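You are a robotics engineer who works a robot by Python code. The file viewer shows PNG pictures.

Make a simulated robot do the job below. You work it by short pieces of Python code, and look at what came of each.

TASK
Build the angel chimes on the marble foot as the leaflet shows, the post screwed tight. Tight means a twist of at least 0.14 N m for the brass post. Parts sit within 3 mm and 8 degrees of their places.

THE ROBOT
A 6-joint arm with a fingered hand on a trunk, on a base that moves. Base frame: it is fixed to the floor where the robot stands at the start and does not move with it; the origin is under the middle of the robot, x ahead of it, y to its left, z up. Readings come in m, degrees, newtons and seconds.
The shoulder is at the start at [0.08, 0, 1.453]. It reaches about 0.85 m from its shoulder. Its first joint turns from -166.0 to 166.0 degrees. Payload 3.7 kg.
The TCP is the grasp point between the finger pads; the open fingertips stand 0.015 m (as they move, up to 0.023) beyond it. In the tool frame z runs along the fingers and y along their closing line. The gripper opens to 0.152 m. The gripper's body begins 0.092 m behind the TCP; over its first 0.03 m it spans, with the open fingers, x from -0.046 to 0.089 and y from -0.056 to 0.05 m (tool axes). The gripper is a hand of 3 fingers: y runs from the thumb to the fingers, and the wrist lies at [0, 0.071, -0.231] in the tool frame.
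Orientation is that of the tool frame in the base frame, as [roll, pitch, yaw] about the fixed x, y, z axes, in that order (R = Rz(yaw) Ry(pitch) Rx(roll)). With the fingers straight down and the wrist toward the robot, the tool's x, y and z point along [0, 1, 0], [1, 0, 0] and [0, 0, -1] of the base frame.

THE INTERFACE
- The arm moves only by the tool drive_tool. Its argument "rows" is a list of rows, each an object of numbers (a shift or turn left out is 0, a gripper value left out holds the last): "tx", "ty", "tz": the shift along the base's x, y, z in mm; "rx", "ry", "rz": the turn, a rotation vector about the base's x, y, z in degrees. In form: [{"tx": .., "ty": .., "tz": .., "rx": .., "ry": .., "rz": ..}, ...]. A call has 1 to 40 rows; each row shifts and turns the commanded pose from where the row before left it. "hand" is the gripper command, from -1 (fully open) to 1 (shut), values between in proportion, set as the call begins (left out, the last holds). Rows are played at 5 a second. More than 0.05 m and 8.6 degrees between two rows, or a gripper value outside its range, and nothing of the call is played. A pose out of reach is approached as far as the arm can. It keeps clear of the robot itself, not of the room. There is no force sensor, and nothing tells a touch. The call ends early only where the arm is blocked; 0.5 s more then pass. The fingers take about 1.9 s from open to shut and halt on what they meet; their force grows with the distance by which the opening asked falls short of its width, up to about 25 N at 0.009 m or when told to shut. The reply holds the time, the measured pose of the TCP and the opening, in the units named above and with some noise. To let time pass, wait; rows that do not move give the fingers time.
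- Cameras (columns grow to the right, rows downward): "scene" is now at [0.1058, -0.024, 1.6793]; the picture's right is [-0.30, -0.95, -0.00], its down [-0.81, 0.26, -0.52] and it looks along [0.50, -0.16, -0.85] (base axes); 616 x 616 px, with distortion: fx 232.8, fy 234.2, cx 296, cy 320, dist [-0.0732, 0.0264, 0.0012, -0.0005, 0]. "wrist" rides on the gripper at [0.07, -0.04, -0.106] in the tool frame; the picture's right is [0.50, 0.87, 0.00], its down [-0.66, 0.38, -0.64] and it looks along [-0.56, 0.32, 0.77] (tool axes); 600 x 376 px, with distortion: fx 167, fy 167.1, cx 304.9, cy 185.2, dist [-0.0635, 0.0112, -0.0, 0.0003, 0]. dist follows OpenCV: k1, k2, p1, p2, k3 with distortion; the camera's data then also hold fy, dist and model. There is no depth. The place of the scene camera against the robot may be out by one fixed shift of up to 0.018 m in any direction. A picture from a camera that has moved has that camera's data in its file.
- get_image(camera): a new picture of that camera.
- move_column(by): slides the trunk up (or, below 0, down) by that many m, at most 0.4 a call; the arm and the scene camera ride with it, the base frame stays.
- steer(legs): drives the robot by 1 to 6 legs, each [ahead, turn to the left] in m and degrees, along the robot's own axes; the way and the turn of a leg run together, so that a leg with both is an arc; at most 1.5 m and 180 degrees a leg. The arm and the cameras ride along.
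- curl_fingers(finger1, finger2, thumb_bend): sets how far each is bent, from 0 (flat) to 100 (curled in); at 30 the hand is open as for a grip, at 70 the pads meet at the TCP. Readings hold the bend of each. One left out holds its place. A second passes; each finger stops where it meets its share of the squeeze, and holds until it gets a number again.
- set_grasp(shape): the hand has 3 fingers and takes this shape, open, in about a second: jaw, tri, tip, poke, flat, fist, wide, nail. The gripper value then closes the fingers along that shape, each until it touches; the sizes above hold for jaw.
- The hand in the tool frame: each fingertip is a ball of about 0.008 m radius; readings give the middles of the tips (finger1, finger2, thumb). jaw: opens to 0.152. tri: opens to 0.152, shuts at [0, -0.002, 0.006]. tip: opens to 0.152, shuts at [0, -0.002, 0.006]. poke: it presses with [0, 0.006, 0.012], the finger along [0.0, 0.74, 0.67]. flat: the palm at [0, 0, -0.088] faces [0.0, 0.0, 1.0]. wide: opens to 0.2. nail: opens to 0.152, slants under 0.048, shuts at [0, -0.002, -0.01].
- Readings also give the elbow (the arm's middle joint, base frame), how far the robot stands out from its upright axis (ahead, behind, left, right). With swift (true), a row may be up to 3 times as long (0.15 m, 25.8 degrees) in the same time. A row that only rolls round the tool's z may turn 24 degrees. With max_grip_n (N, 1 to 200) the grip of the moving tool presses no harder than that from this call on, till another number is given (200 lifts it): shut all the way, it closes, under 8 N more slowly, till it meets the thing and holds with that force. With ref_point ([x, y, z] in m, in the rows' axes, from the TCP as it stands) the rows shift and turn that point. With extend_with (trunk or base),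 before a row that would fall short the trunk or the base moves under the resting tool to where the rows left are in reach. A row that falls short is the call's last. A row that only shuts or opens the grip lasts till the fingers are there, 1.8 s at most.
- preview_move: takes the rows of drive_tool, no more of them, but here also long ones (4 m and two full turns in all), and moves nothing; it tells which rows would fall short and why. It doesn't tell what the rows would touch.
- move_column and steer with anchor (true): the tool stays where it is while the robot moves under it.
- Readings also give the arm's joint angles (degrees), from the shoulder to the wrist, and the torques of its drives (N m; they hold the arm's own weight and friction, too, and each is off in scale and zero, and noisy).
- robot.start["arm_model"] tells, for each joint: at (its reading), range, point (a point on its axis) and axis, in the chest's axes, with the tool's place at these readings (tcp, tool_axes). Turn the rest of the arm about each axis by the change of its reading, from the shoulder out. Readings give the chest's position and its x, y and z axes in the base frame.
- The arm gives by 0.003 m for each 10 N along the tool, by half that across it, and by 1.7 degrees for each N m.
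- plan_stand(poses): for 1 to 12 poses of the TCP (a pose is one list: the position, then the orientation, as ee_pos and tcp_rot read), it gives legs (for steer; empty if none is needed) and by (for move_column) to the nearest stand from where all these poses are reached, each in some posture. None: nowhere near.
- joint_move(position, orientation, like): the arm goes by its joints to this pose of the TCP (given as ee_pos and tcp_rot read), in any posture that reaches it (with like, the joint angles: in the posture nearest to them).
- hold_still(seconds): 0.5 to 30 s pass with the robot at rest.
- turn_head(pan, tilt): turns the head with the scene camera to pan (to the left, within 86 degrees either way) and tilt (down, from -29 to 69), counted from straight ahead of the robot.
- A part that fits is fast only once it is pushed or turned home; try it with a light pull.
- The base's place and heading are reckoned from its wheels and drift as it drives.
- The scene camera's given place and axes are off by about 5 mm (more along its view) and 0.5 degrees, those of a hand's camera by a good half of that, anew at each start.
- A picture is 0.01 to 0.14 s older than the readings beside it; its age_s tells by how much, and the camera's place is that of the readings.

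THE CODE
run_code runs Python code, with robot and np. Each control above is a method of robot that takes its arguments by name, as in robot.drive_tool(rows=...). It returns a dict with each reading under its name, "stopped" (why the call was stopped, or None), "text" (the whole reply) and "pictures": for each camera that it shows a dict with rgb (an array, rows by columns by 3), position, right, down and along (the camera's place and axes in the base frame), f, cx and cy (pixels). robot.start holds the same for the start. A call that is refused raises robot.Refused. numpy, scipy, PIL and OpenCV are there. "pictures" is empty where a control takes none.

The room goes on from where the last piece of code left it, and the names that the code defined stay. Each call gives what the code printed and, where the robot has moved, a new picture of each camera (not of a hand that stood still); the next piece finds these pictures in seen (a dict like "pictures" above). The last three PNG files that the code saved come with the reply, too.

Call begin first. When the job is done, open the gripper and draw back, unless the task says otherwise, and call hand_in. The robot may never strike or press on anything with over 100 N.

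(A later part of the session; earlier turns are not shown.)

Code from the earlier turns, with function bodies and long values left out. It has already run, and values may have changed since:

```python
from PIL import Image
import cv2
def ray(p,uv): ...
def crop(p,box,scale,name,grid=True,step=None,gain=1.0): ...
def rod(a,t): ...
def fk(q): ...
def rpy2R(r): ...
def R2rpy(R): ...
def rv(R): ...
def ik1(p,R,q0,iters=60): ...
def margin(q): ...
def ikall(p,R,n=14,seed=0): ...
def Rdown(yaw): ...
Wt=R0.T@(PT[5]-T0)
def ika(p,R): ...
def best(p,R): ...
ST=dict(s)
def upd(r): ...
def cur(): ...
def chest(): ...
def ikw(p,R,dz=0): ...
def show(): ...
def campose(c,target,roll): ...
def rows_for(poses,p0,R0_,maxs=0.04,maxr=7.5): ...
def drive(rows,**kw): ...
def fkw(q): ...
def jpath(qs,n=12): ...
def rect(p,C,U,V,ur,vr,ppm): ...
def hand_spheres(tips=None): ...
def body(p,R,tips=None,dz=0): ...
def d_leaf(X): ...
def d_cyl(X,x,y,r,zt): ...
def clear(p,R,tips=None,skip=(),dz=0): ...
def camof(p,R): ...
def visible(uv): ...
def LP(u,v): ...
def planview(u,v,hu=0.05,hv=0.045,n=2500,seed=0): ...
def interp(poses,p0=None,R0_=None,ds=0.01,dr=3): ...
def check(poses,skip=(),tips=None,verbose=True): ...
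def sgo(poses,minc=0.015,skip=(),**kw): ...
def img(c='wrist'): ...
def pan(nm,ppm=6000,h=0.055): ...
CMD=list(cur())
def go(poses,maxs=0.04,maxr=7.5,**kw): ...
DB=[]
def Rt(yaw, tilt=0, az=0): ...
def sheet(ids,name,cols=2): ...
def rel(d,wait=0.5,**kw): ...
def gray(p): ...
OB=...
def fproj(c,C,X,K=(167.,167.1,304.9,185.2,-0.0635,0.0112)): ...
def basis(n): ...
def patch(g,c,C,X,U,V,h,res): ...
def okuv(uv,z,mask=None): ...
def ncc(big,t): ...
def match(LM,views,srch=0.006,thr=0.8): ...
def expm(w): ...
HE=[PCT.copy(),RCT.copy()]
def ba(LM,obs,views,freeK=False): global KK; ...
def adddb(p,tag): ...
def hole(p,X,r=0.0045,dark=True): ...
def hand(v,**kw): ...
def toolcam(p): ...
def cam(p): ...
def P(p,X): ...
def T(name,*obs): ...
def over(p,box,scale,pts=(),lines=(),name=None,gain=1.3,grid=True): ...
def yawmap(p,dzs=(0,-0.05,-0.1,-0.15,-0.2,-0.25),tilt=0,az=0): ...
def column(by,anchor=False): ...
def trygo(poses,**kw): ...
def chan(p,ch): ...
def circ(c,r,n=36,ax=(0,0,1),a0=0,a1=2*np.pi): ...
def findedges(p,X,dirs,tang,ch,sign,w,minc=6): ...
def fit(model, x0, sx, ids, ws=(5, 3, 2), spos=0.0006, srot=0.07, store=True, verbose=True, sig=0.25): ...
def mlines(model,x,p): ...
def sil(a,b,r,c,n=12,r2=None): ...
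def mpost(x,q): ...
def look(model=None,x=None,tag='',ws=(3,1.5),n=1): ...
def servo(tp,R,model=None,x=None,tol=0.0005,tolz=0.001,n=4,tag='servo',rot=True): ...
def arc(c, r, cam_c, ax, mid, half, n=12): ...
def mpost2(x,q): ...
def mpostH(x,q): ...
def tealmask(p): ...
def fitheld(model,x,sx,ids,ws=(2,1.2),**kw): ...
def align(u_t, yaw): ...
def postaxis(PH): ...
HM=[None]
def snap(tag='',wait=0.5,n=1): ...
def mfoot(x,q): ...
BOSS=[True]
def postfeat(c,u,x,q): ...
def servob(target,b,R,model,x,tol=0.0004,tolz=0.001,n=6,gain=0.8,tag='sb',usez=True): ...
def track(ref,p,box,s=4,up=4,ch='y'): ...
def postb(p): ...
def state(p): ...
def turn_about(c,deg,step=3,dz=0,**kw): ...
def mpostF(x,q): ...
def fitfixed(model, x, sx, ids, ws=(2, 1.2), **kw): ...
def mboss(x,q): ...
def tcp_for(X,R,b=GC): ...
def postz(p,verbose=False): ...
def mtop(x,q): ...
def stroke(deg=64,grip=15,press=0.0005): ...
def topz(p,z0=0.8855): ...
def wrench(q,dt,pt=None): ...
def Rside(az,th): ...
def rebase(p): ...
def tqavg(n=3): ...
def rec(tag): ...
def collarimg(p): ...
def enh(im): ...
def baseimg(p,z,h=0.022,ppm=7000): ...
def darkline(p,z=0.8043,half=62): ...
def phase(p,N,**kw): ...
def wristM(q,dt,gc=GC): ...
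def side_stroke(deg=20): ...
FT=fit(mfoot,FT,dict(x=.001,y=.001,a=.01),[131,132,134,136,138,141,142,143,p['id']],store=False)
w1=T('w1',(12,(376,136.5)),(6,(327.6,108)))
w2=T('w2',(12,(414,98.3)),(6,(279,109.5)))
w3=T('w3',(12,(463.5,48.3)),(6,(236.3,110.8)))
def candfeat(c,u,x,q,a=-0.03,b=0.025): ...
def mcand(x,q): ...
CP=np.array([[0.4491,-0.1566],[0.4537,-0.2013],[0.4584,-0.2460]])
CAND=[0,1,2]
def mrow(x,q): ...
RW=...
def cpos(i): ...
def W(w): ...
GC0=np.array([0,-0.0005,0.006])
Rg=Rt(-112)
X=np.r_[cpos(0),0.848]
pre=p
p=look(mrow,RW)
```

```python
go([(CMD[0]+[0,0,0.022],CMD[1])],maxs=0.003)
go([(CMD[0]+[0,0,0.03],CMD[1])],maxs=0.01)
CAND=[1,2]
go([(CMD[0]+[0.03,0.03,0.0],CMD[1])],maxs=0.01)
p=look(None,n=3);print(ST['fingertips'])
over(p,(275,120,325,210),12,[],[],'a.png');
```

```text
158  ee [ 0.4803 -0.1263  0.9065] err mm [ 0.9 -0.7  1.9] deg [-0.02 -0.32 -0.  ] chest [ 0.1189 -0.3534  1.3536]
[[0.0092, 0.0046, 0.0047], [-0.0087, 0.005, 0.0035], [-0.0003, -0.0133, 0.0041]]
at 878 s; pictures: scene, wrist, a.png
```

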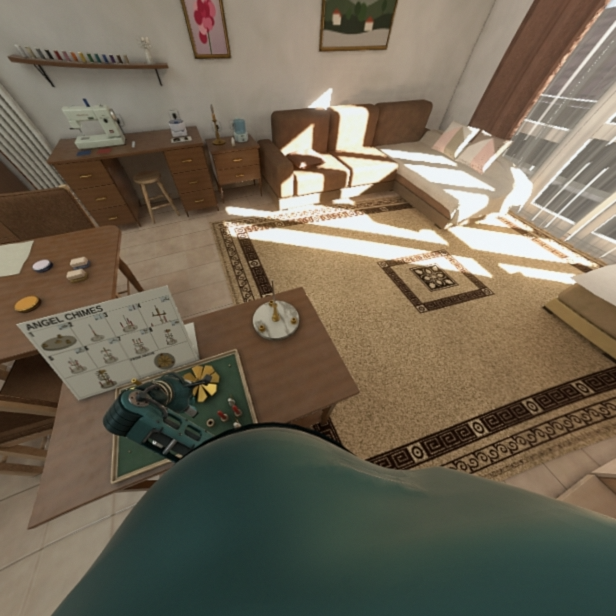

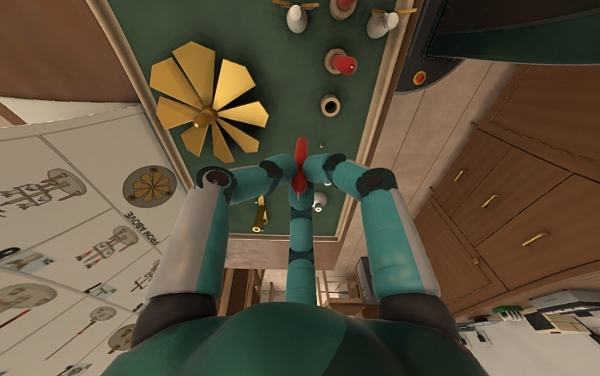

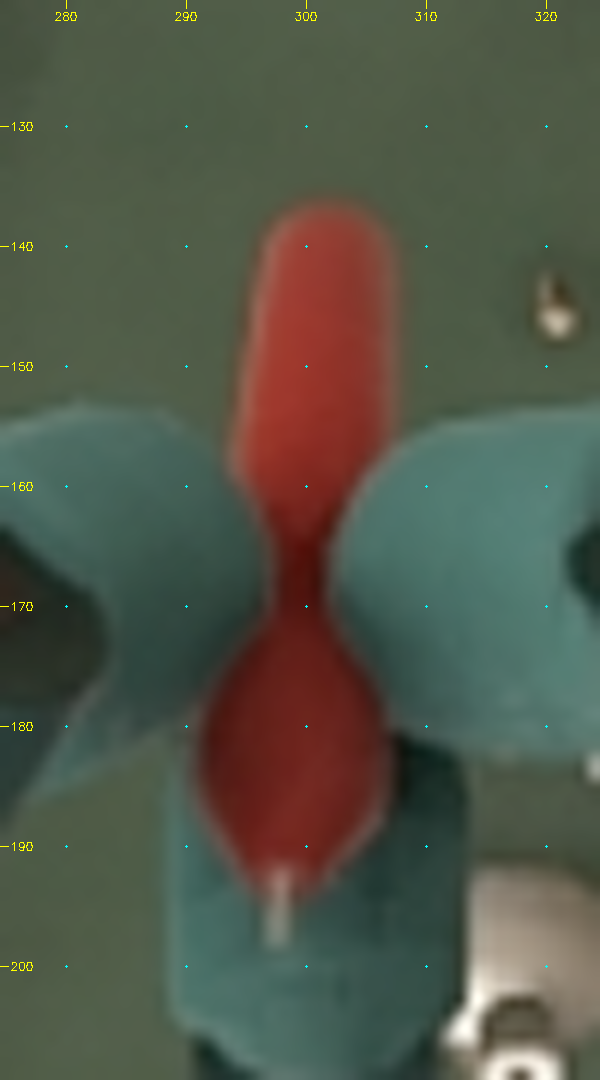

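```python
pc=DB[157];print('holder axis in tool at grasp',[ (pc['Rt'].T@(np.r_[cpos(0),z]-pc['t'])).round(4) for z in (0.785,0.79,0.802)])
def mcandH(x,q):
    b=q['t']+q['R']@np.array([x['x'],x['y'],x['z']]);g_=q['t']+q['R']@np.array([x['gx'],x['gy'],0.004]);u=(g_-b)/np.linalg.norm(g_-b)
    F=[f+('red',-1) for f in sil(b+u*0.002,b+u*0.032,0.0059,q['c'],14)]
    F+=[f+('red',-1) for f in sil(b+u*(x['L']-0.016),b+u*(x['L']-0.012),0.0059,q['c'],4)]
    F.append(arc(b,0.0059,q['c'],u,0,70,14)+('red',-1))
    return F
CH=dict(x=0,y=-0.0003,z=0.068,gx=0,gy=-0.0018,L=0.088)
x=fitheld(mcandH,CH,dict(x=.0003,y=.001,z=.004,gx=.0003,gy=.001),[158],ws=(3,2,1.2))
x2=fitheld(mcandH,CH,dict(x=.003,y=.003,z=.0003,gx=.0003,gy=.001),[158],ws=(3,2,1.2))
Image.fromarray(np.hstack([over(DB[158],(280,125,320,205),11,[],mlines(mcandH,x,DB[158])),over(DB[157],(280,125,320,205),11,[],mlines(mcandH,x,DB[157]))])).save('a.png')
tc=toolcam(p);o,d=ray(tc,(297.7,198));print('wick ray',[(o+d*(z-o[2])/d[2]).round(4) for z in (-0.021,-0.022)])
o,d=ray(tc,(299.7,197.5));print('before',[(o+d*(z-o[2])/d[2]).round(4) for z in (-0.021,-0.022)],DB[156]['Rt'].T@(np.r_[cpos(0),0.875]-DB[156]['t']))
```

```text
holder axis in tool at grasp [array([ 0.0002, -0.0001,  0.0681]), array([ 0.0002, -0.0001,  0.0631]), array([ 0.0002, -0.0002,  0.0511])]
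edges 50 med px 0.063 x=0.0000(0.27) y=0.0005(0.16) z=0.0637(0.73) gx=-0.0000(0.28) gy=-0.0010(0.16)
edges 50 med px 0.096 x=-0.0016(0.15) y=0.0014(0.10) z=0.0679(0.30) gx=0.0000(0.27) gy=-0.0010(0.15)
wick ray [array([-0.0015, -0.0009, -0.021 ]), array([-0.0007, -0.0014, -0.022 ])]
before [array([-0.0004,  0.    , -0.021 ]), array([ 0.0004, -0.0004, -0.022 ])] [ 0.0001 -0.0006 -0.0219]
at 878 s; pictures: a.png
```

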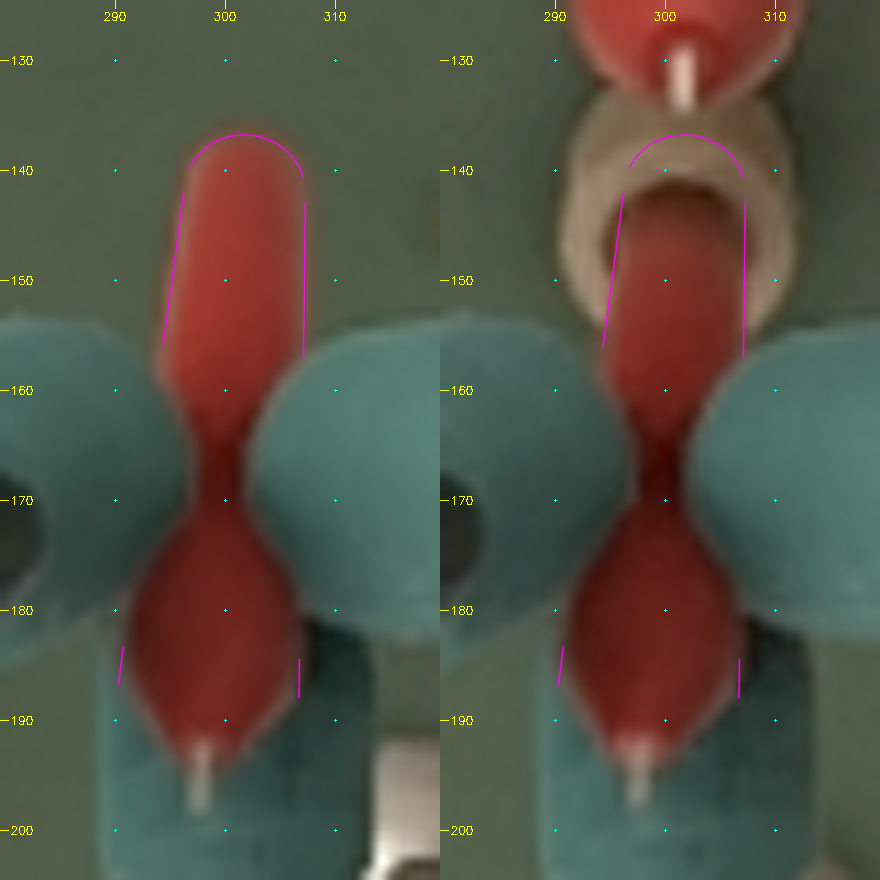

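```python
HELD=[None]
def hand_spheres(tips=None):
    tips=np.array(tips if tips is not None else ST['fingertips']);S=[]
    for t,a in zip(tips,(30,150,270)):
        d=np.array([np.cos(np.radians(a)),np.sin(np.radians(a)),0]);rho=t[:2]@d[:2];z=np.array([0,0,1.])
        pts=[t,d*(rho+0.010*max(0,1-rho/0.07))+z*(-0.014),d*(0.04+0.38*rho)+z*(-0.043),d*0.034+z*(-0.092)];rs=[0.0085,0.0095,0.0105,0.012]
        for i in range(3):
            for f in np.linspace(0,1,4): S.append(np.r_[pts[i]*(1-f)+pts[i+1]*f,rs[i]*(1-f)+rs[i+1]*f])
    for a in np.linspace(0,1,5): S.append(np.r_[np.array([0,0,-0.135])*(1-a)+Wt*a,0.052])
    for a in np.arange(0,360,30): S.append([0.036*np.cos(np.radians(a)),0.036*np.sin(np.radians(a))-0.003,-0.106,0.014])
    S.append([0.074,-0.042,-0.116,0.025])
    if HELD[0] is not None: S+=list(HELD[0])
    return np.array(S)
def cup(i):
    a=FT['a']+i*2*np.pi/3;return np.array([FT['x']+FT['rc']*np.cos(a),FT['y']+FT['rc']*np.sin(a),FT['zc']])
def maskpoly(*polys):
    m=np.full((376,600),255,np.uint8)
    for q in polys: cv2.fillPoly(m,[np.array(q)],0)
    return m
CH=x;b_t=np.array([CH['x'],CH['y'],CH['z']]);u_t=np.array([-0.01,-0.021,-1])
HELD[0]=[[0,0,z,0.006] for z in np.linspace(-0.02,0.058,8)];del OB['c1'];OB['h1']=(*cpos(0),0.011,0.802)
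HM[0]=maskpoly([(296,133),(308,133),(311,145),(310,200),(288,200),(291,150)])
Rp=align(u_t,-155);cA=cup(1);print(cA)
rebase(p)
Rm=Rt(-115)
sgo([(np.array([0.50,-0.13,0.935]),Rm),(np.array([0.56,-0.2,0.945]),Rm),(np.array([0.66,-0.31,0.945]),Rp),(cA+[0,0,0.03]-Rp@b_t,Rp)],minc=0.012,maxs=0.02,maxr=4)
BOSS[0]=False
p=servob(cA+[0,0,0.02],b_t,Rp,mfoot,FT,tol=0.001,tolz=0.002)
x=fitheld(mcandH,CH,dict(x=.003,y=.003,z=.0002,gx=.0003,gy=.001),[p['id']],ws=(2,1.2))
over(p,(240,70,360,215),7,[],mlines(mfoot,FT,p)+mlines(mcandH,x,p),'a.png');
```

```text
[ 0.7545 -0.3822  0.8171]
clear 0.019 post margin 6.2 jump 3.6 q_end [   1.   43.    0.   57.  -37.  -84. -112.]
159 sb ee [ 0.7526 -0.3818  0.9109] err mm [-1.  -0.1  0.1] deg [0.1  0.02 0.1 ] chest [ 0.1189 -0.3535  1.3536]
   off mm [ 1.11  0.15 -9.66] deg [-0.12 -0.04 -0.11]
Traceback (most recent call last):
  File "code75", line 29, in <module>
    p=servob(cA+[0,0,0.02],b_t,Rp,mfoot,FT,tol=0.001,tolz=0.002)
  File "code45", line 9, in servob
    assert np.linalg.norm(e)<0.008
           ^^^^^^^^^^^^^^^^^^^^^^^
AssertionError
at 884 s; pictures: scene, wrist
```

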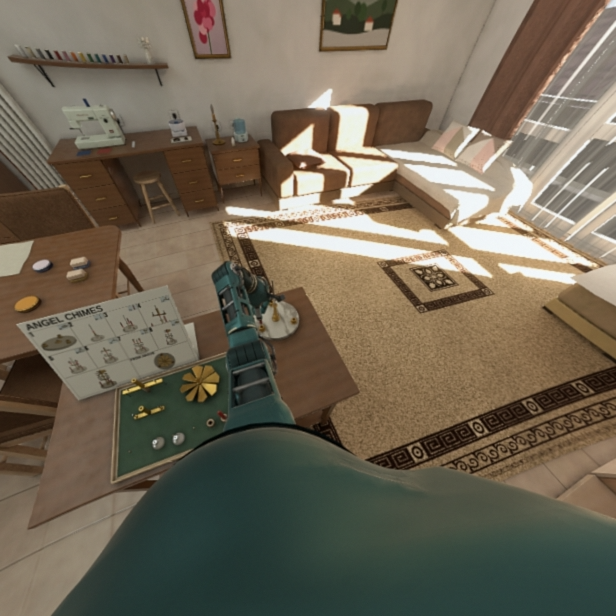

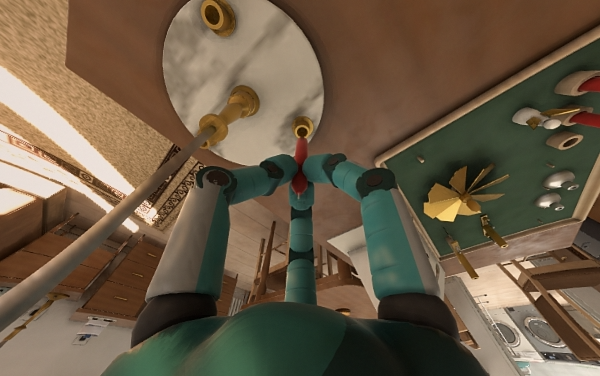

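```python
p=DB[-1]
SXC=dict(x=.003,y=.003,z=.0001,gx=.0003,gy=.001)
x=fitheld(mcandH,CH,SXC,[p['id']],ws=(2,1.2))
b_t=np.array([x['x'],x['y'],x['z']])
go([(CMD[0]+[0.001,0,-0.025],CMD[1])],maxs=0.008)
p=servob(cA+[0,0,0.004],b_t,Rp,mfoot,FT,tol=0.0003,tolz=0.0015,n=8)
x=fitheld(mcandH,CH,SXC,[p['id']],ws=(2,1.2))
Image.fromarray(np.hstack([over(p,(280,115,325,165),12,[],[]),over(p,(280,115,325,165),12,[],mlines(mfoot,FT,p)+mlines(mcandH,x,p))])).save('a.png')
```

```text
edges 49 med px 0.077 x=-0.0005(0.15) y=0.0004(0.09) z=0.0637(0.10) gx=-0.0001(0.28) gy=-0.0008(0.15)
160 sb ee [ 0.7541 -0.3819  0.8847] err mm [-0.5 -0.2 -1.1] deg [0.1  0.02 0.1 ] chest [ 0.119  -0.3535  1.3536]
   off mm [ 0.08 -0.01 -0.48] deg [-0.16 -0.06 -0.08]
edges 50 med px 0.140 x=-0.0006(0.14) y=-0.0003(0.09) z=0.0637(0.10) gx=-0.0001(0.28) gy=-0.0007(0.15)
at 886 s; pictures: scene, wrist, a.png
```

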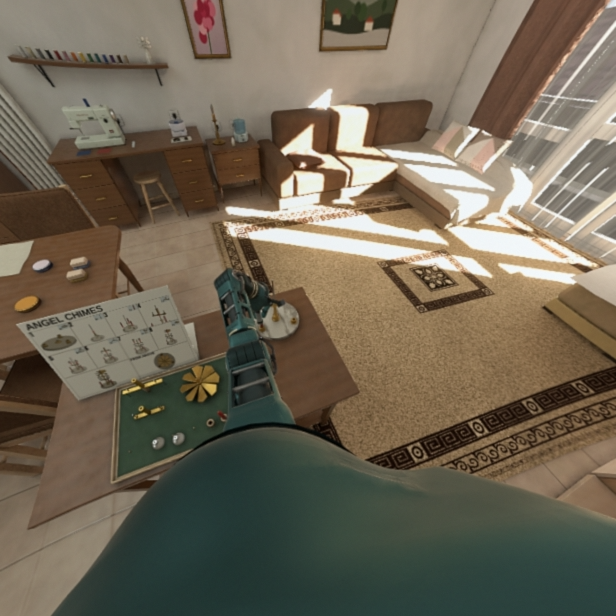

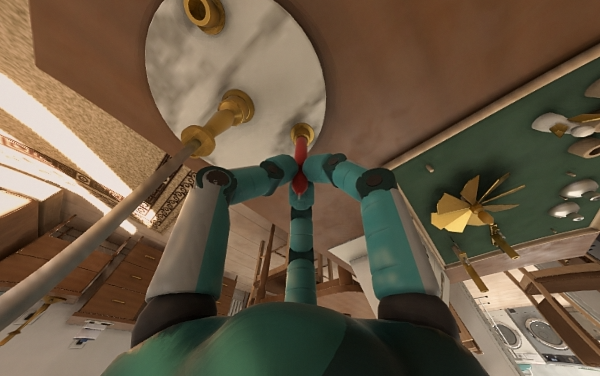

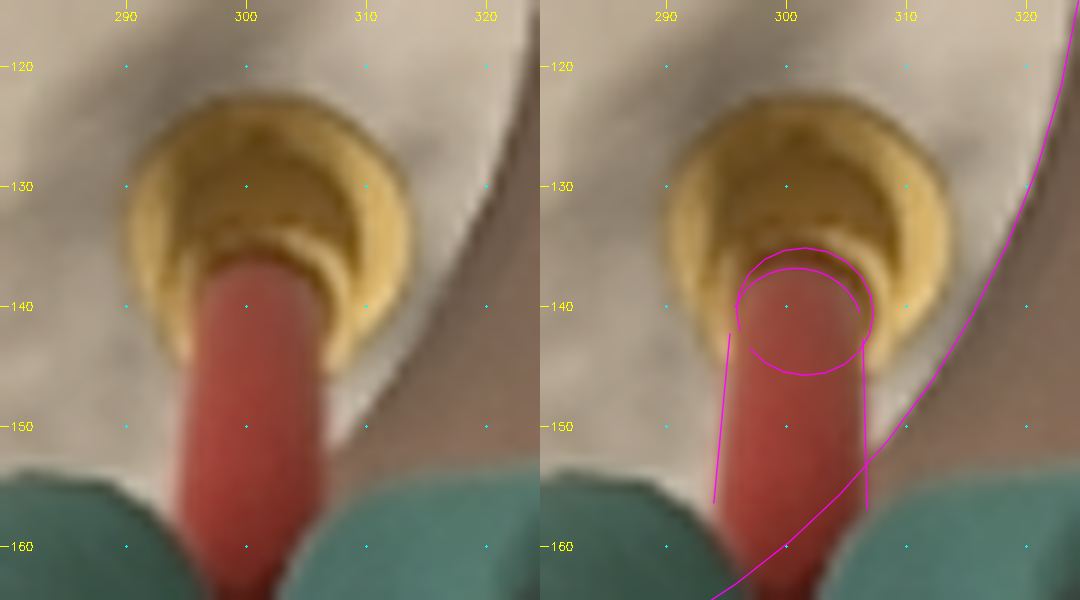

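```python
def candstate(p,tgt,ref):
    x=fitheld(mcandH,CH,SXC,[p['id']],ws=(2,1.2),verbose=False);b=np.array([x['x'],x['y'],x['z']])
    d,sc=track(ref,p,(292,184,305,201),s=5,ch='g')
    w=p['t']+p['Rt']@b;print('   bottom-target',((w-tgt)*1e3).round(2),'b',(b*1e3).round(2),'wick px',d.round(2),round(sc,2),'lag',round((p['t'][2]-CMD[0][2])*1e3,1),'tq',p['tq'][[0,1,3,4,5]]);return tgt-w
REF=p
for k in range(6):
    e=candstate(p,cA,REF)
    if np.hypot(e[0],e[1])<0.00035: break
    go([(CMD[0]+[e[0]*.8,e[1]*.8,0],CMD[1])]);p=look(mfoot,FT)
for dz in (0.003,0.003,0.003):
    go([(CMD[0]-[0,0,dz],CMD[1])],maxs=0.0015);p=look(mfoot,FT);e=candstate(p,cA,REF)
Image.fromarray(np.hstack([over(a,(280,115,325,205),9,[],[]) for a in (REF,p)])).save('a.png')
```

```text
bottom-target [ 0.27 -0.65  4.48] b [-0.55 -0.3  63.72] wick px [-0.   -0.01] 1.0 lag -0.5 tq [ 0.35 22.82  5.75 -0.66  0.24]
161  ee [ 0.7545 -0.382   0.885 ] err mm [ 0.1 -0.9 -0.8] deg [0.1  0.02 0.1 ] chest [ 0.119  -0.3535  1.3536]
   bottom-target [ 0.58 -0.78  4.73] b [-0.51 -0.29 63.72] wick px [ 0.05 -0.09] 1.0 lag -0.3 tq [ 0.41 23.41  5.74 -0.66  0.25]
162  ee [ 0.7533 -0.3816  0.8846] err mm [-0.6 -1.1 -1.2] deg [0.1  0.02 0.1 ] chest [ 0.119  -0.3535  1.3536]
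   bottom-target [0.13 0.45 4.86] b [-0.51 -0.22 63.72] wick px [ 0.08 -0.1 ] 1.0 lag -0.2 tq [ 0.39 23.58  5.68 -0.66  0.26]
163  ee [ 0.7533 -0.3816  0.8846] err mm [-0.5 -0.7 -1.2] deg [0.1  0.02 0.1 ] chest [ 0.119  -0.3535  1.3536]
   bottom-target [0.12 0.35 4.91] b [-0.41 -0.27 63.72] wick px [ 0.06 -0.08] 1.0 lag -0.1 tq [ 0.45 23.4   5.57 -0.67  0.25]
164  ee [ 0.7536 -0.3816  0.8853] err mm [-0.1 -0.4 -0.5] deg [0.1  0.02 0.1 ] chest [ 0.119  -0.3535  1.3536]
   bottom-target [-0.24 -0.6   4.39] b [-0.53 -0.31 63.72] wick px [ 0.01 -0.06] 1.0 lag -0.6 tq [ 0.41 23.67  5.68 -0.66  0.25]
165  ee [ 0.7545 -0.3823  0.8858] err mm [ 0.6 -1.6 -0. ] deg [0.1  0.02 0.1 ] chest [ 0.119  -0.3535  1.3536]
   bottom-target [0.43 0.28 4.68] b [-0.38 -0.31 63.72] wick px [ 0.08 -0.09] 1.0 lag -0.3 tq [ 0.51 23.04  5.61 -0.67  0.24]
166  ee [ 0.7544 -0.3823  0.8857] err mm [ 0.8 -1.4 -0.1] deg [0.1  0.02 0.1 ] chest [ 0.119  -0.3535  1.3536]
167  ee [ 0.7548 -0.3805  0.8819] err mm [ 1.2  0.4 -0.9] deg [0.1  0.02 0.1 ] chest [ 0.119  -0.3535  1.3536]
   bottom-target [1.37 0.48 1.36] b [-0.77 -0.18 63.72] wick px [-0.02 -0.02] 0.99 lag -0.7 tq [ 0.41 23.06  5.64 -0.67  0.22]
168  ee [ 0.7543 -0.3808  0.8794] err mm [ 0.7  0.1 -0.4] deg [ 0.24 -0.03  0.1 ] chest [ 0.119  -0.3535  1.3536]
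   bottom-target [ 0.9   0.1  -1.22] b [-0.36 -0.32 63.72] wick px [-0.02 -0.17] 0.98 lag -0.2 tq [ 0.38 23.3   5.58 -0.66  0.23]
169  ee [ 0.7547 -0.3814  0.8764] err mm [ 1.1 -0.5 -0.4] deg [ 0.24 -0.03  0.1 ] chest [ 0.119  -0.3535  1.3536]
   bottom-target [-0.47 -1.91 -4.46] b [ 1.39 -1.28 63.72] wick px [ 0.   -0.18] 0.99 lag -0.5 tq [ 0.44 23.41  5.71 -0.66  0.23]
at 898 s; pictures: scene, wrist, a.png
```

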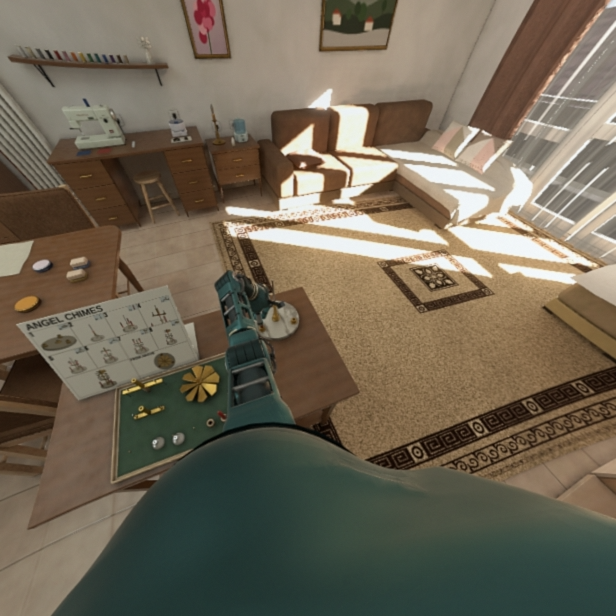

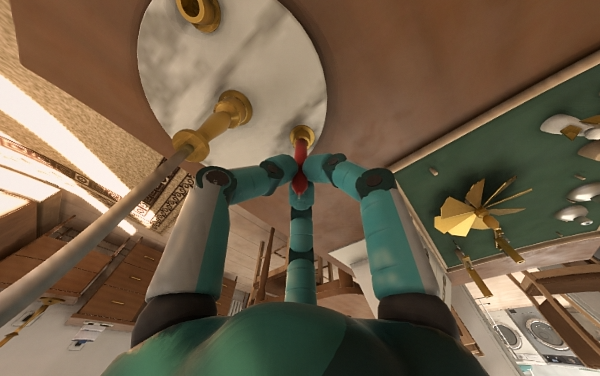

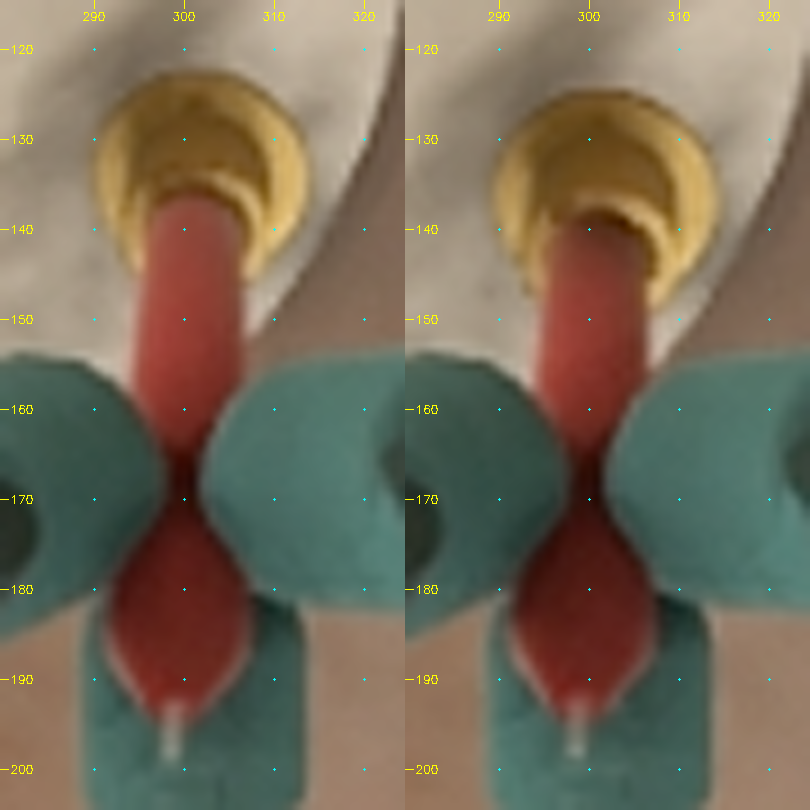

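```python
def pushlog(p,tgt,b,ref,box,ch='g'):
    d,sc=track(ref,p,box,s=7,ch=ch);w=p['t']+p['Rt']@b
    print('   depth',((w-tgt)*1e3).round(2),'slip px',d.round(2),round(sc,2),'lag',round((p['t'][2]-CMD[0][2])*1e3,1),'tq',p['tq'][[0,1,3,4,5]]);return d
b_t=np.array([-0.0005,-0.0003,0.0637])
for k in range(8):
    go([(CMD[0]-[0,0,0.002],CMD[1])],maxs=0.001);p=look(mfoot,FT);d=pushlog(p,cA,b_t,REF,(292,184,305,201))
    if p['tq'][1]<19.5 or d[1]>1.5: break
```

```text
170  ee [ 0.7534 -0.3813  0.8752] err mm [-0.2 -0.4  0.4] deg [ 0.24 -0.03  0.1 ] chest [ 0.119  -0.3535  1.3536]
   depth [-0.03  0.01 -5.39] slip px [-0.03 -0.16] 0.99 lag 0.6 tq [ 0.38 23.44  5.64 -0.65  0.19]
171  ee [ 0.7531 -0.3811  0.8713] err mm [-0.5 -0.2 -1.5] deg [ 0.24 -0.03  0.1 ] chest [ 0.119  -0.3535  1.3536]
   depth [ 0.03  0.43 -8.34] slip px [ 0.07 -0.15] 0.99 lag -0.4 tq [ 0.34 22.89  5.58 -0.59  0.18]
172  ee [ 0.7527 -0.3817  0.871 ] err mm [-0.9 -0.8  0.2] deg [ 0.15 -0.07  0.1 ] chest [ 0.119  -0.3535  1.3536]
   depth [-0.22 -0.4  -9.77] slip px [-0.05 -0.13] 0.99 lag 0.2 tq [ 0.49 23.08  5.58 -0.68  0.14]
173  ee [ 0.7539 -0.3816  0.869 ] err mm [ 0.3 -0.7  0.2] deg [ 0.28 -0.12  0.2 ] chest [ 0.119  -0.3534  1.3536]
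   depth [  0.29  -1.41 -12.42] slip px [-0.44 -0.6 ] 0.99 lag -0.5 tq [ 0.53 23.21  5.6  -0.85  0.19]
174  ee [ 0.7531 -0.3814  0.8675] err mm [-0.5 -0.5  0.7] deg [ 0.24 -0.03  0.1 ] chest [ 0.1188 -0.3535  1.3536]
   depth [  0.47  -0.38 -13.39] slip px [-0.12 -0.15] 0.98 lag 0.6 tq [ 0.4  22.55  5.18 -0.58  0.15]
175  ee [ 0.7533 -0.3812  0.8671] err mm [-0.3 -0.3  2.3] deg [ 0.14 -0.3   0.09] chest [ 0.1183 -0.3535  1.3536]
   depth [  1.    -0.27 -13.93] slip px [-0.38  0.21] 0.96 lag 2.0 tq [ 0.3  19.63  4.05 -0.28  0.04]
176  ee [ 0.7557 -0.3811  0.8662] err mm [ 2.1 -0.2  3.4] deg [ 0.09 -0.43  0.09] chest [ 0.1173 -0.3543  1.3533]
   depth [  1.89  -0.26 -14.35] slip px [-0.65  0.66] 0.98 lag 3.6 tq [ 0.31 16.9   2.93 -0.01  0.01]
at 908 s; pictures: scene, wrist
```

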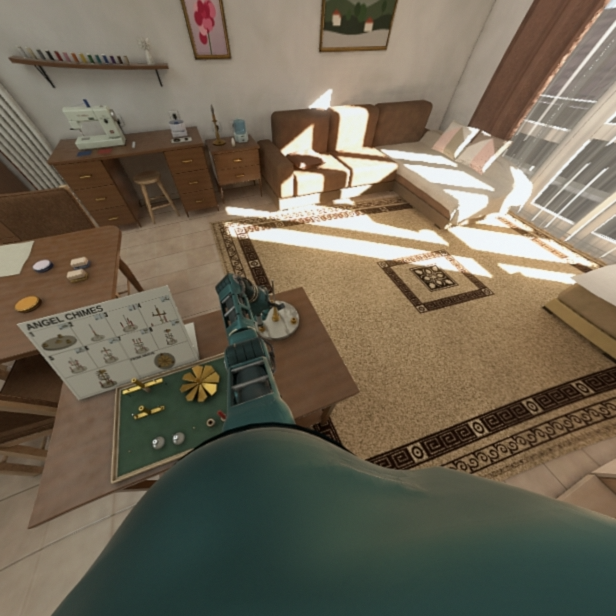

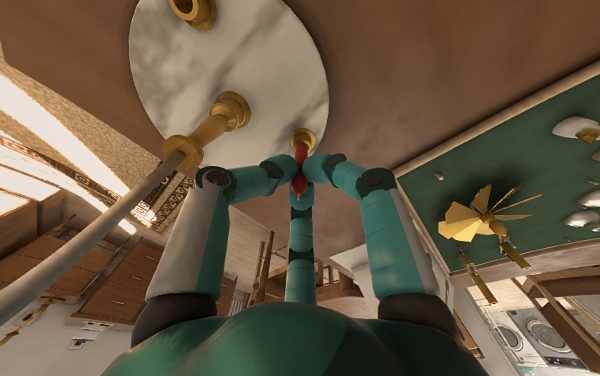

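```python
go([(CMD[0]+[0,0,0.003],CMD[1])]);hand(W(0.026));HELD[0]=None;HM[0]=None
p=look(mfoot,FT)
ims=[]
for i,ci in ((30,2),(31,2),(26,1),(27,1),(24,0)):
    c=cup(ci);uv=P(DB[i],c);box=(uv[0]-16,max(0,uv[1]-20),uv[0]+16,max(0,uv[1]-20)+40);print(i,((DB[i]['c']-c)).round(3))
    ims.append(np.vstack([over(DB[i],box,9,[],[],gain=2.2,grid=False),over(DB[i],box,9,[],[circ(c-[0,0,d],0.0063)[0] for d in (0.0135,0.018)],gain=2.2,grid=False)]))
Image.fromarray(np.hstack([a[:700,:280] for a in ims])).save('a.png')
over(p,(265,110,340,215),7,[],[],'b.png');
```

```text
177  ee [ 0.7556 -0.381   0.866 ] err mm [ 2.  -0.1  0.2] deg [ 0.24 -0.03  0.1 ] chest [ 0.1188 -0.3538  1.3544]
30 [-0.025  0.006  0.156]
31 [ 0.008 -0.004  0.215]
26 [-0.006  0.033  0.18 ]
27 [-0.054  0.026  0.151]
24 [-0.035 -0.017  0.166]
at 910 s; pictures: scene, wrist, a.png, b.png
```

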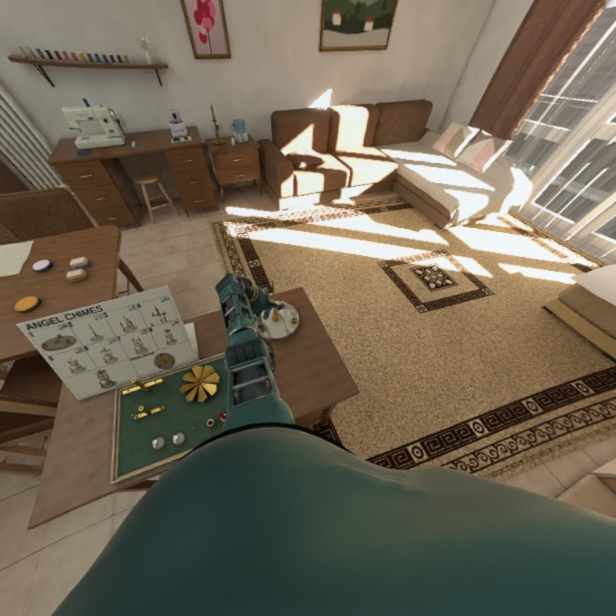

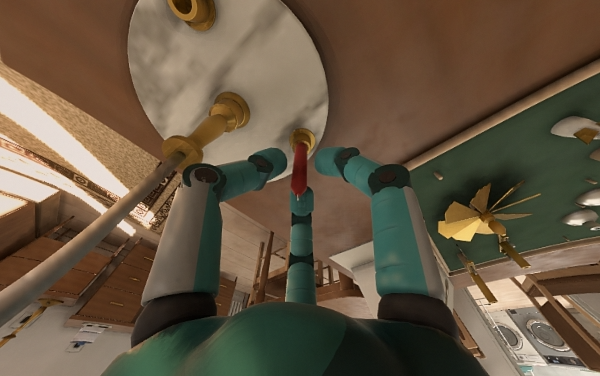

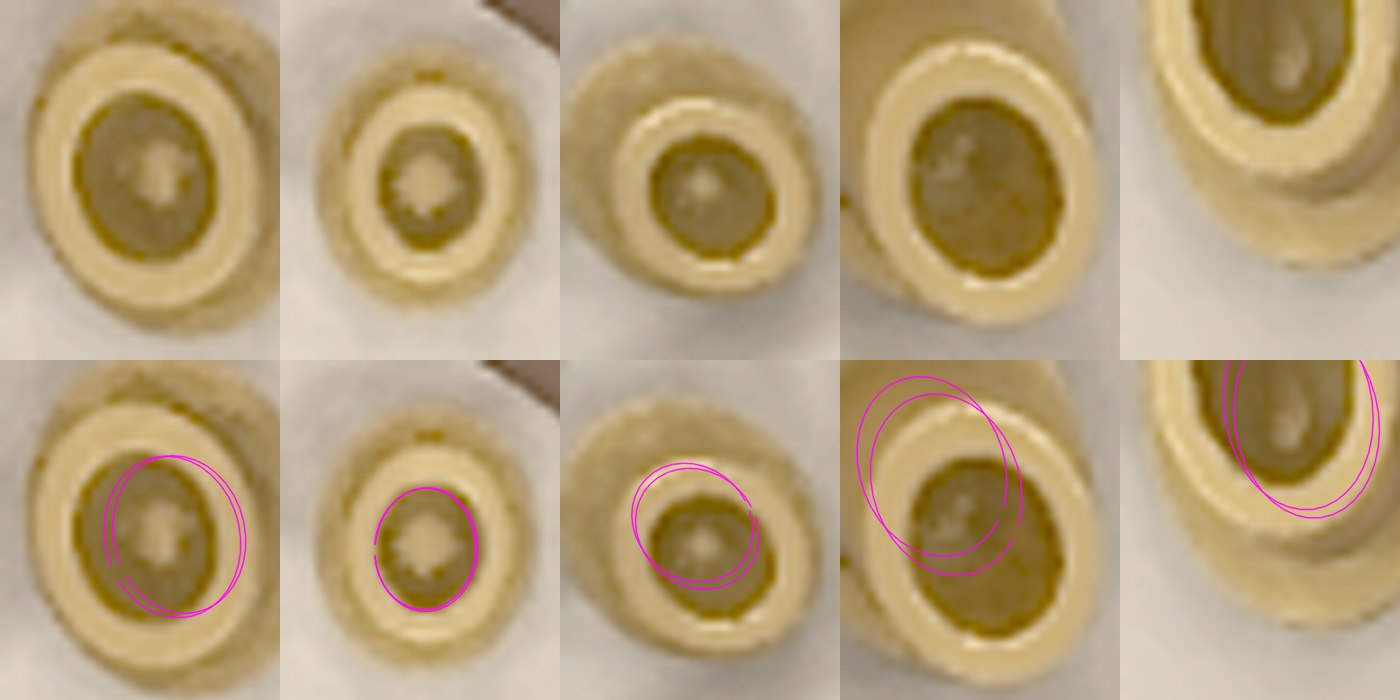

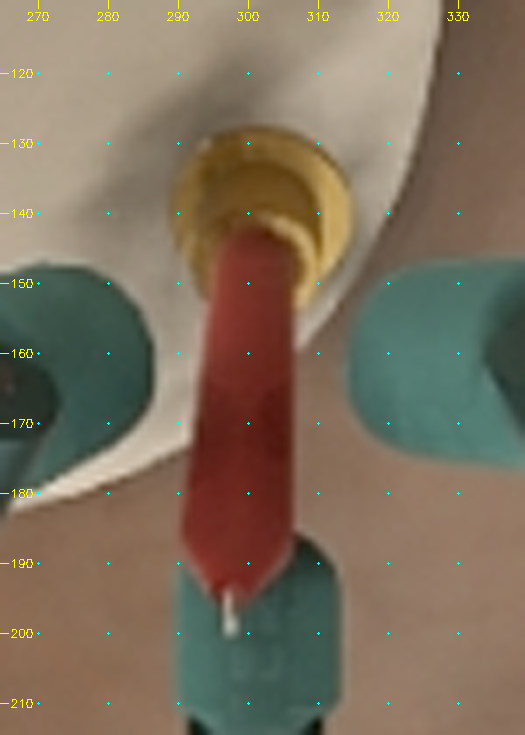

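```python
ida=p['id'];rebase(p);CUPS=[0,2]
go([(CMD[0]+[0,0,0.05],CMD[1])],maxs=0.012)
OB['kA']=(cA[0],cA[1],0.006,0.89)
sgo([(np.array([0.72,-0.37,0.925]),Rt(-175))]);p=look(mfoot,FT);idb=p['id']
sgo([(np.array([0.70,-0.37,0.925]),Rt(-115))]);p=look(mfoot,FT);idc=p['id']
def mcandW(x,q): return candfeat(np.array([x['x'],x['y'],0.84]),np.array([x['ax'],x['ay'],1.]),dict(r=0.0059),q,-0.018,0.033)
x=fitfixed(mcandW,dict(x=cA[0],y=cA[1],ax=0,ay=0),dict(x=.003,y=.003,ax=.05,ay=.05),[ida,idb,idc],ws=(3,2,1.2))
print('offset',x['x']-cA[0],x['y']-cA[1],np.degrees(np.hypot(x['ax'],x['ay'])))
def around(p,X,h=(30,45),s=6,pts=(),lines=(),**kw):
    uv=P(p,X);x0=int(np.clip(uv[0]-h[0],0,600-2*h[0]));y0=int(np.clip(uv[1]-h[1],0,376-2*h[1]))
    return over(p,(x0,y0,x0+2*h[0],y0+2*h[1]),s,pts,lines,**kw)
Image.fromarray(np.hstack([around(DB[i],cA+[0,0,0.035],pts=[cA+[0,0,0.072]],lines=mlines(mcandW,x,DB[i])) for i in (ida,idb,idc)])).save('a.png')
```

```text
clear 0.016 kA margin 13.5 jump 2.4 q_end [  -1.   42.    0.   62.  -40. -101.  -99.]
178  ee [ 0.7194 -0.3702  0.9232] err mm [-0.6 -0.2 -1.8] deg [-0.19 -0.12 -0.  ] chest [ 0.1188 -0.3537  1.3544]
clear 0.028 kA margin 14.8 jump 2.9 q_end [   4.   27.    0.   90.  -16.  -81. -156.]
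179  ee [ 0.6992 -0.3694  0.9233] err mm [-0.8  0.6 -1.7] deg [-0.01  0.22 -0.3 ] chest [ 0.1186 -0.3539  1.3544]
edges 69 med px 0.124 x=0.7549(0.19) y=-0.3830(0.22) ax=-0.0033(11.18) ay=0.0034(13.10)
offset 0.00034529661768434305 -0.0007748310357674759 0.2724211676614625
at 916 s; pictures: scene, wrist, a.png
```

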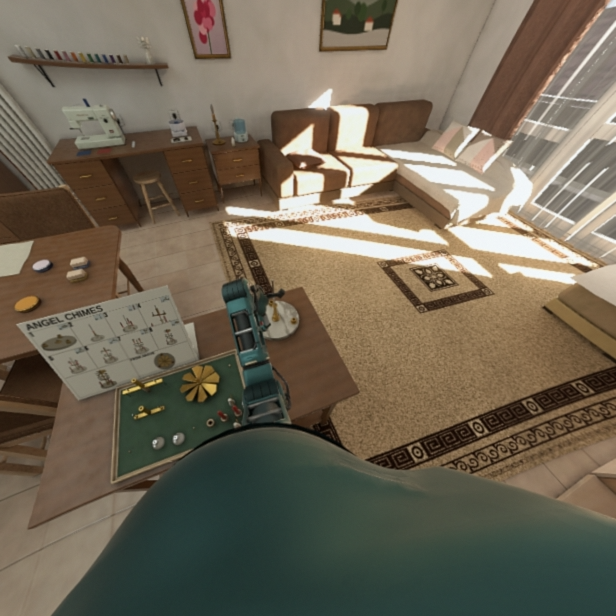

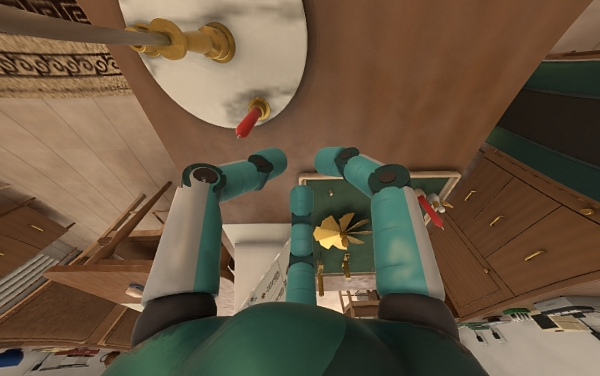

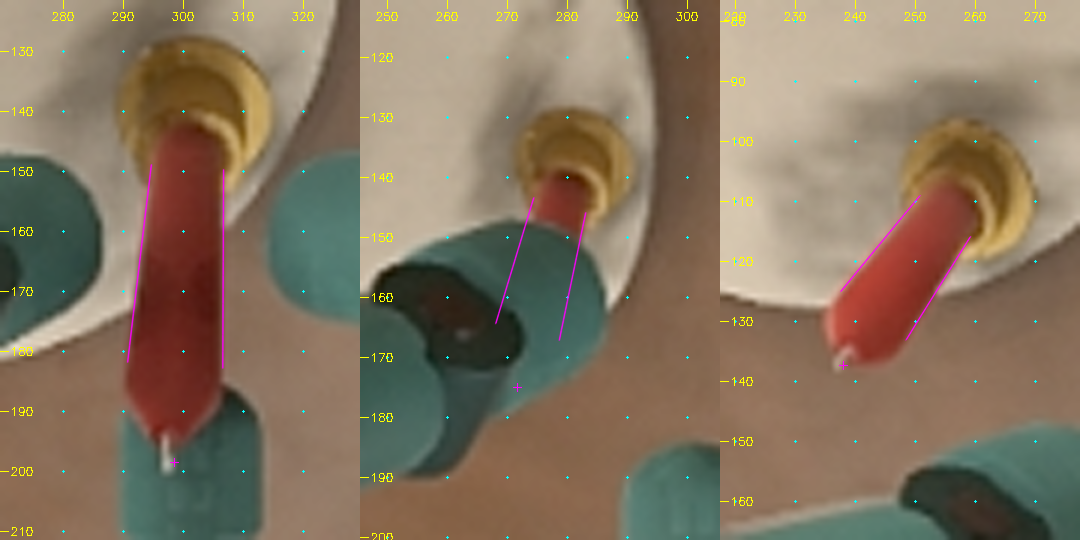

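```python
GC0=np.array([0,-0.001,0.006])
def pick_candle(i,yaw):
    global CH
    Rg=Rt(yaw);X=np.r_[cpos(i),0.848];nm='c%d'%(i+1)
    sgo([(np.array([0.56,-0.27,0.925]),Rt(-115)),(X+[0,0,0.055]-Rg@GC0,Rg)],minc=0.01,maxs=0.025,maxr=4)
    p=servob(X+[0,0,0.055],GC0,Rg,mrow,RW,tol=0.0015,tolz=0.002)
    sgo([(CMD[0]-[0,0,0.055],CMD[1])],skip=(nm,),minc=0.005,maxs=0.012)
    p=servob(X,GC0,Rg,mrow,RW,tol=0.0005,tolz=0.0015);pre=p
    hand(W(0.016));hand(W(0.0085));p=look(mrow,RW);print(ST['fingertips'],ST['gripper_width'])
    bz=p['t'][2]-0.7894
    go([(CMD[0]+[0,0,0.022],CMD[1])],maxs=0.003)
    go([(CMD[0]+[0,0,0.045],CMD[1])],maxs=0.01)
    CAND.remove(i);del OB[nm];OB['h%d'%(i+1)]=(*cpos(i),0.011,0.802)
    HELD[0]=[[0,0,z,0.006] for z in np.linspace(-0.02,0.058,8)]
    p2=look(None,n=2);CH=fitheld(mcandH,dict(CH,x=0,y=0,z=bz),SXC,[p2['id']],ws=(3,2,1.2))
    Image.fromarray(np.hstack([over(pre,(275,115,330,210),7,[],mlines(mrow,RW,pre)),over(p,(275,115,330,210),7,[],mlines(mrow,RW,p)),over(p2,(275,115,330,210),7,[],mlines(mcandH,CH,p2))])).save('a.png')
    HM[0]=maskpoly([(296,133),(308,133),(311,145),(310,200),(288,200),(291,150)])
    return p2
p=pick_candle(1,-105)
```

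```text
clear 0.021 c2 margin 14.5 jump 2.1 q_end [ -37.   -2.    0.  129.  -32. -100. -136.]
180 sb ee [ 0.4557 -0.1997  0.9082] err mm [ 1.5  0.3 -0.8] deg [ 0.12  0.07 -0.1 ] chest [ 0.1186 -0.3537  1.3544]
   off mm [-0.48 -0.63  0.88] deg [-0.12 -0.05  0.09]
clear 0.014 a1 margin 16.5 jump 2.0 q_end [ -37.   -6.    0.  120.  -32.  -90. -129.]
181 sb ee [ 0.4563 -0.1995  0.8521] err mm [ 2.1  0.5 -1.9] deg [ 0.12  0.07 -0.1 ] chest [ 0.1187 -0.3537  1.3544]
   off mm [-0.94 -1.54  1.19] deg [-0.11 -0.06  0.05]
182 sb ee [ 0.4544 -0.1998  0.8553] err mm [1.  1.5 0.3] deg [ 0.12  0.07 -0.1 ] chest [ 0.1187 -0.3537  1.3544]
   off mm [-0.28 -0.22 -0.23] deg [-0.11 -0.06  0.07]
183  ee [ 0.4545 -0.1998  0.8554] err mm [1.1 1.5 0.4] deg [ 0.12  0.07 -0.1 ] chest [ 0.1187 -0.3538  1.3544]
[[0.0091, 0.0046, 0.0033], [-0.0094, 0.005, 0.0031], [-0.0003, -0.0125, 0.004]] 0.0164
184  ee [ 0.4544 -0.2     0.9219] err mm [ 1.   1.3 -0.1] deg [ 0.12  0.07 -0.1 ] chest [ 0.1187 -0.3538  1.3544]
edges 50 med px 0.062 x=0.0003(0.11) y=0.0006(0.08) z=0.0650(0.10) gx=-0.0001(0.28) gy=-0.0010(0.15)
at 929 s; pictures: scene, wrist, a.png
```

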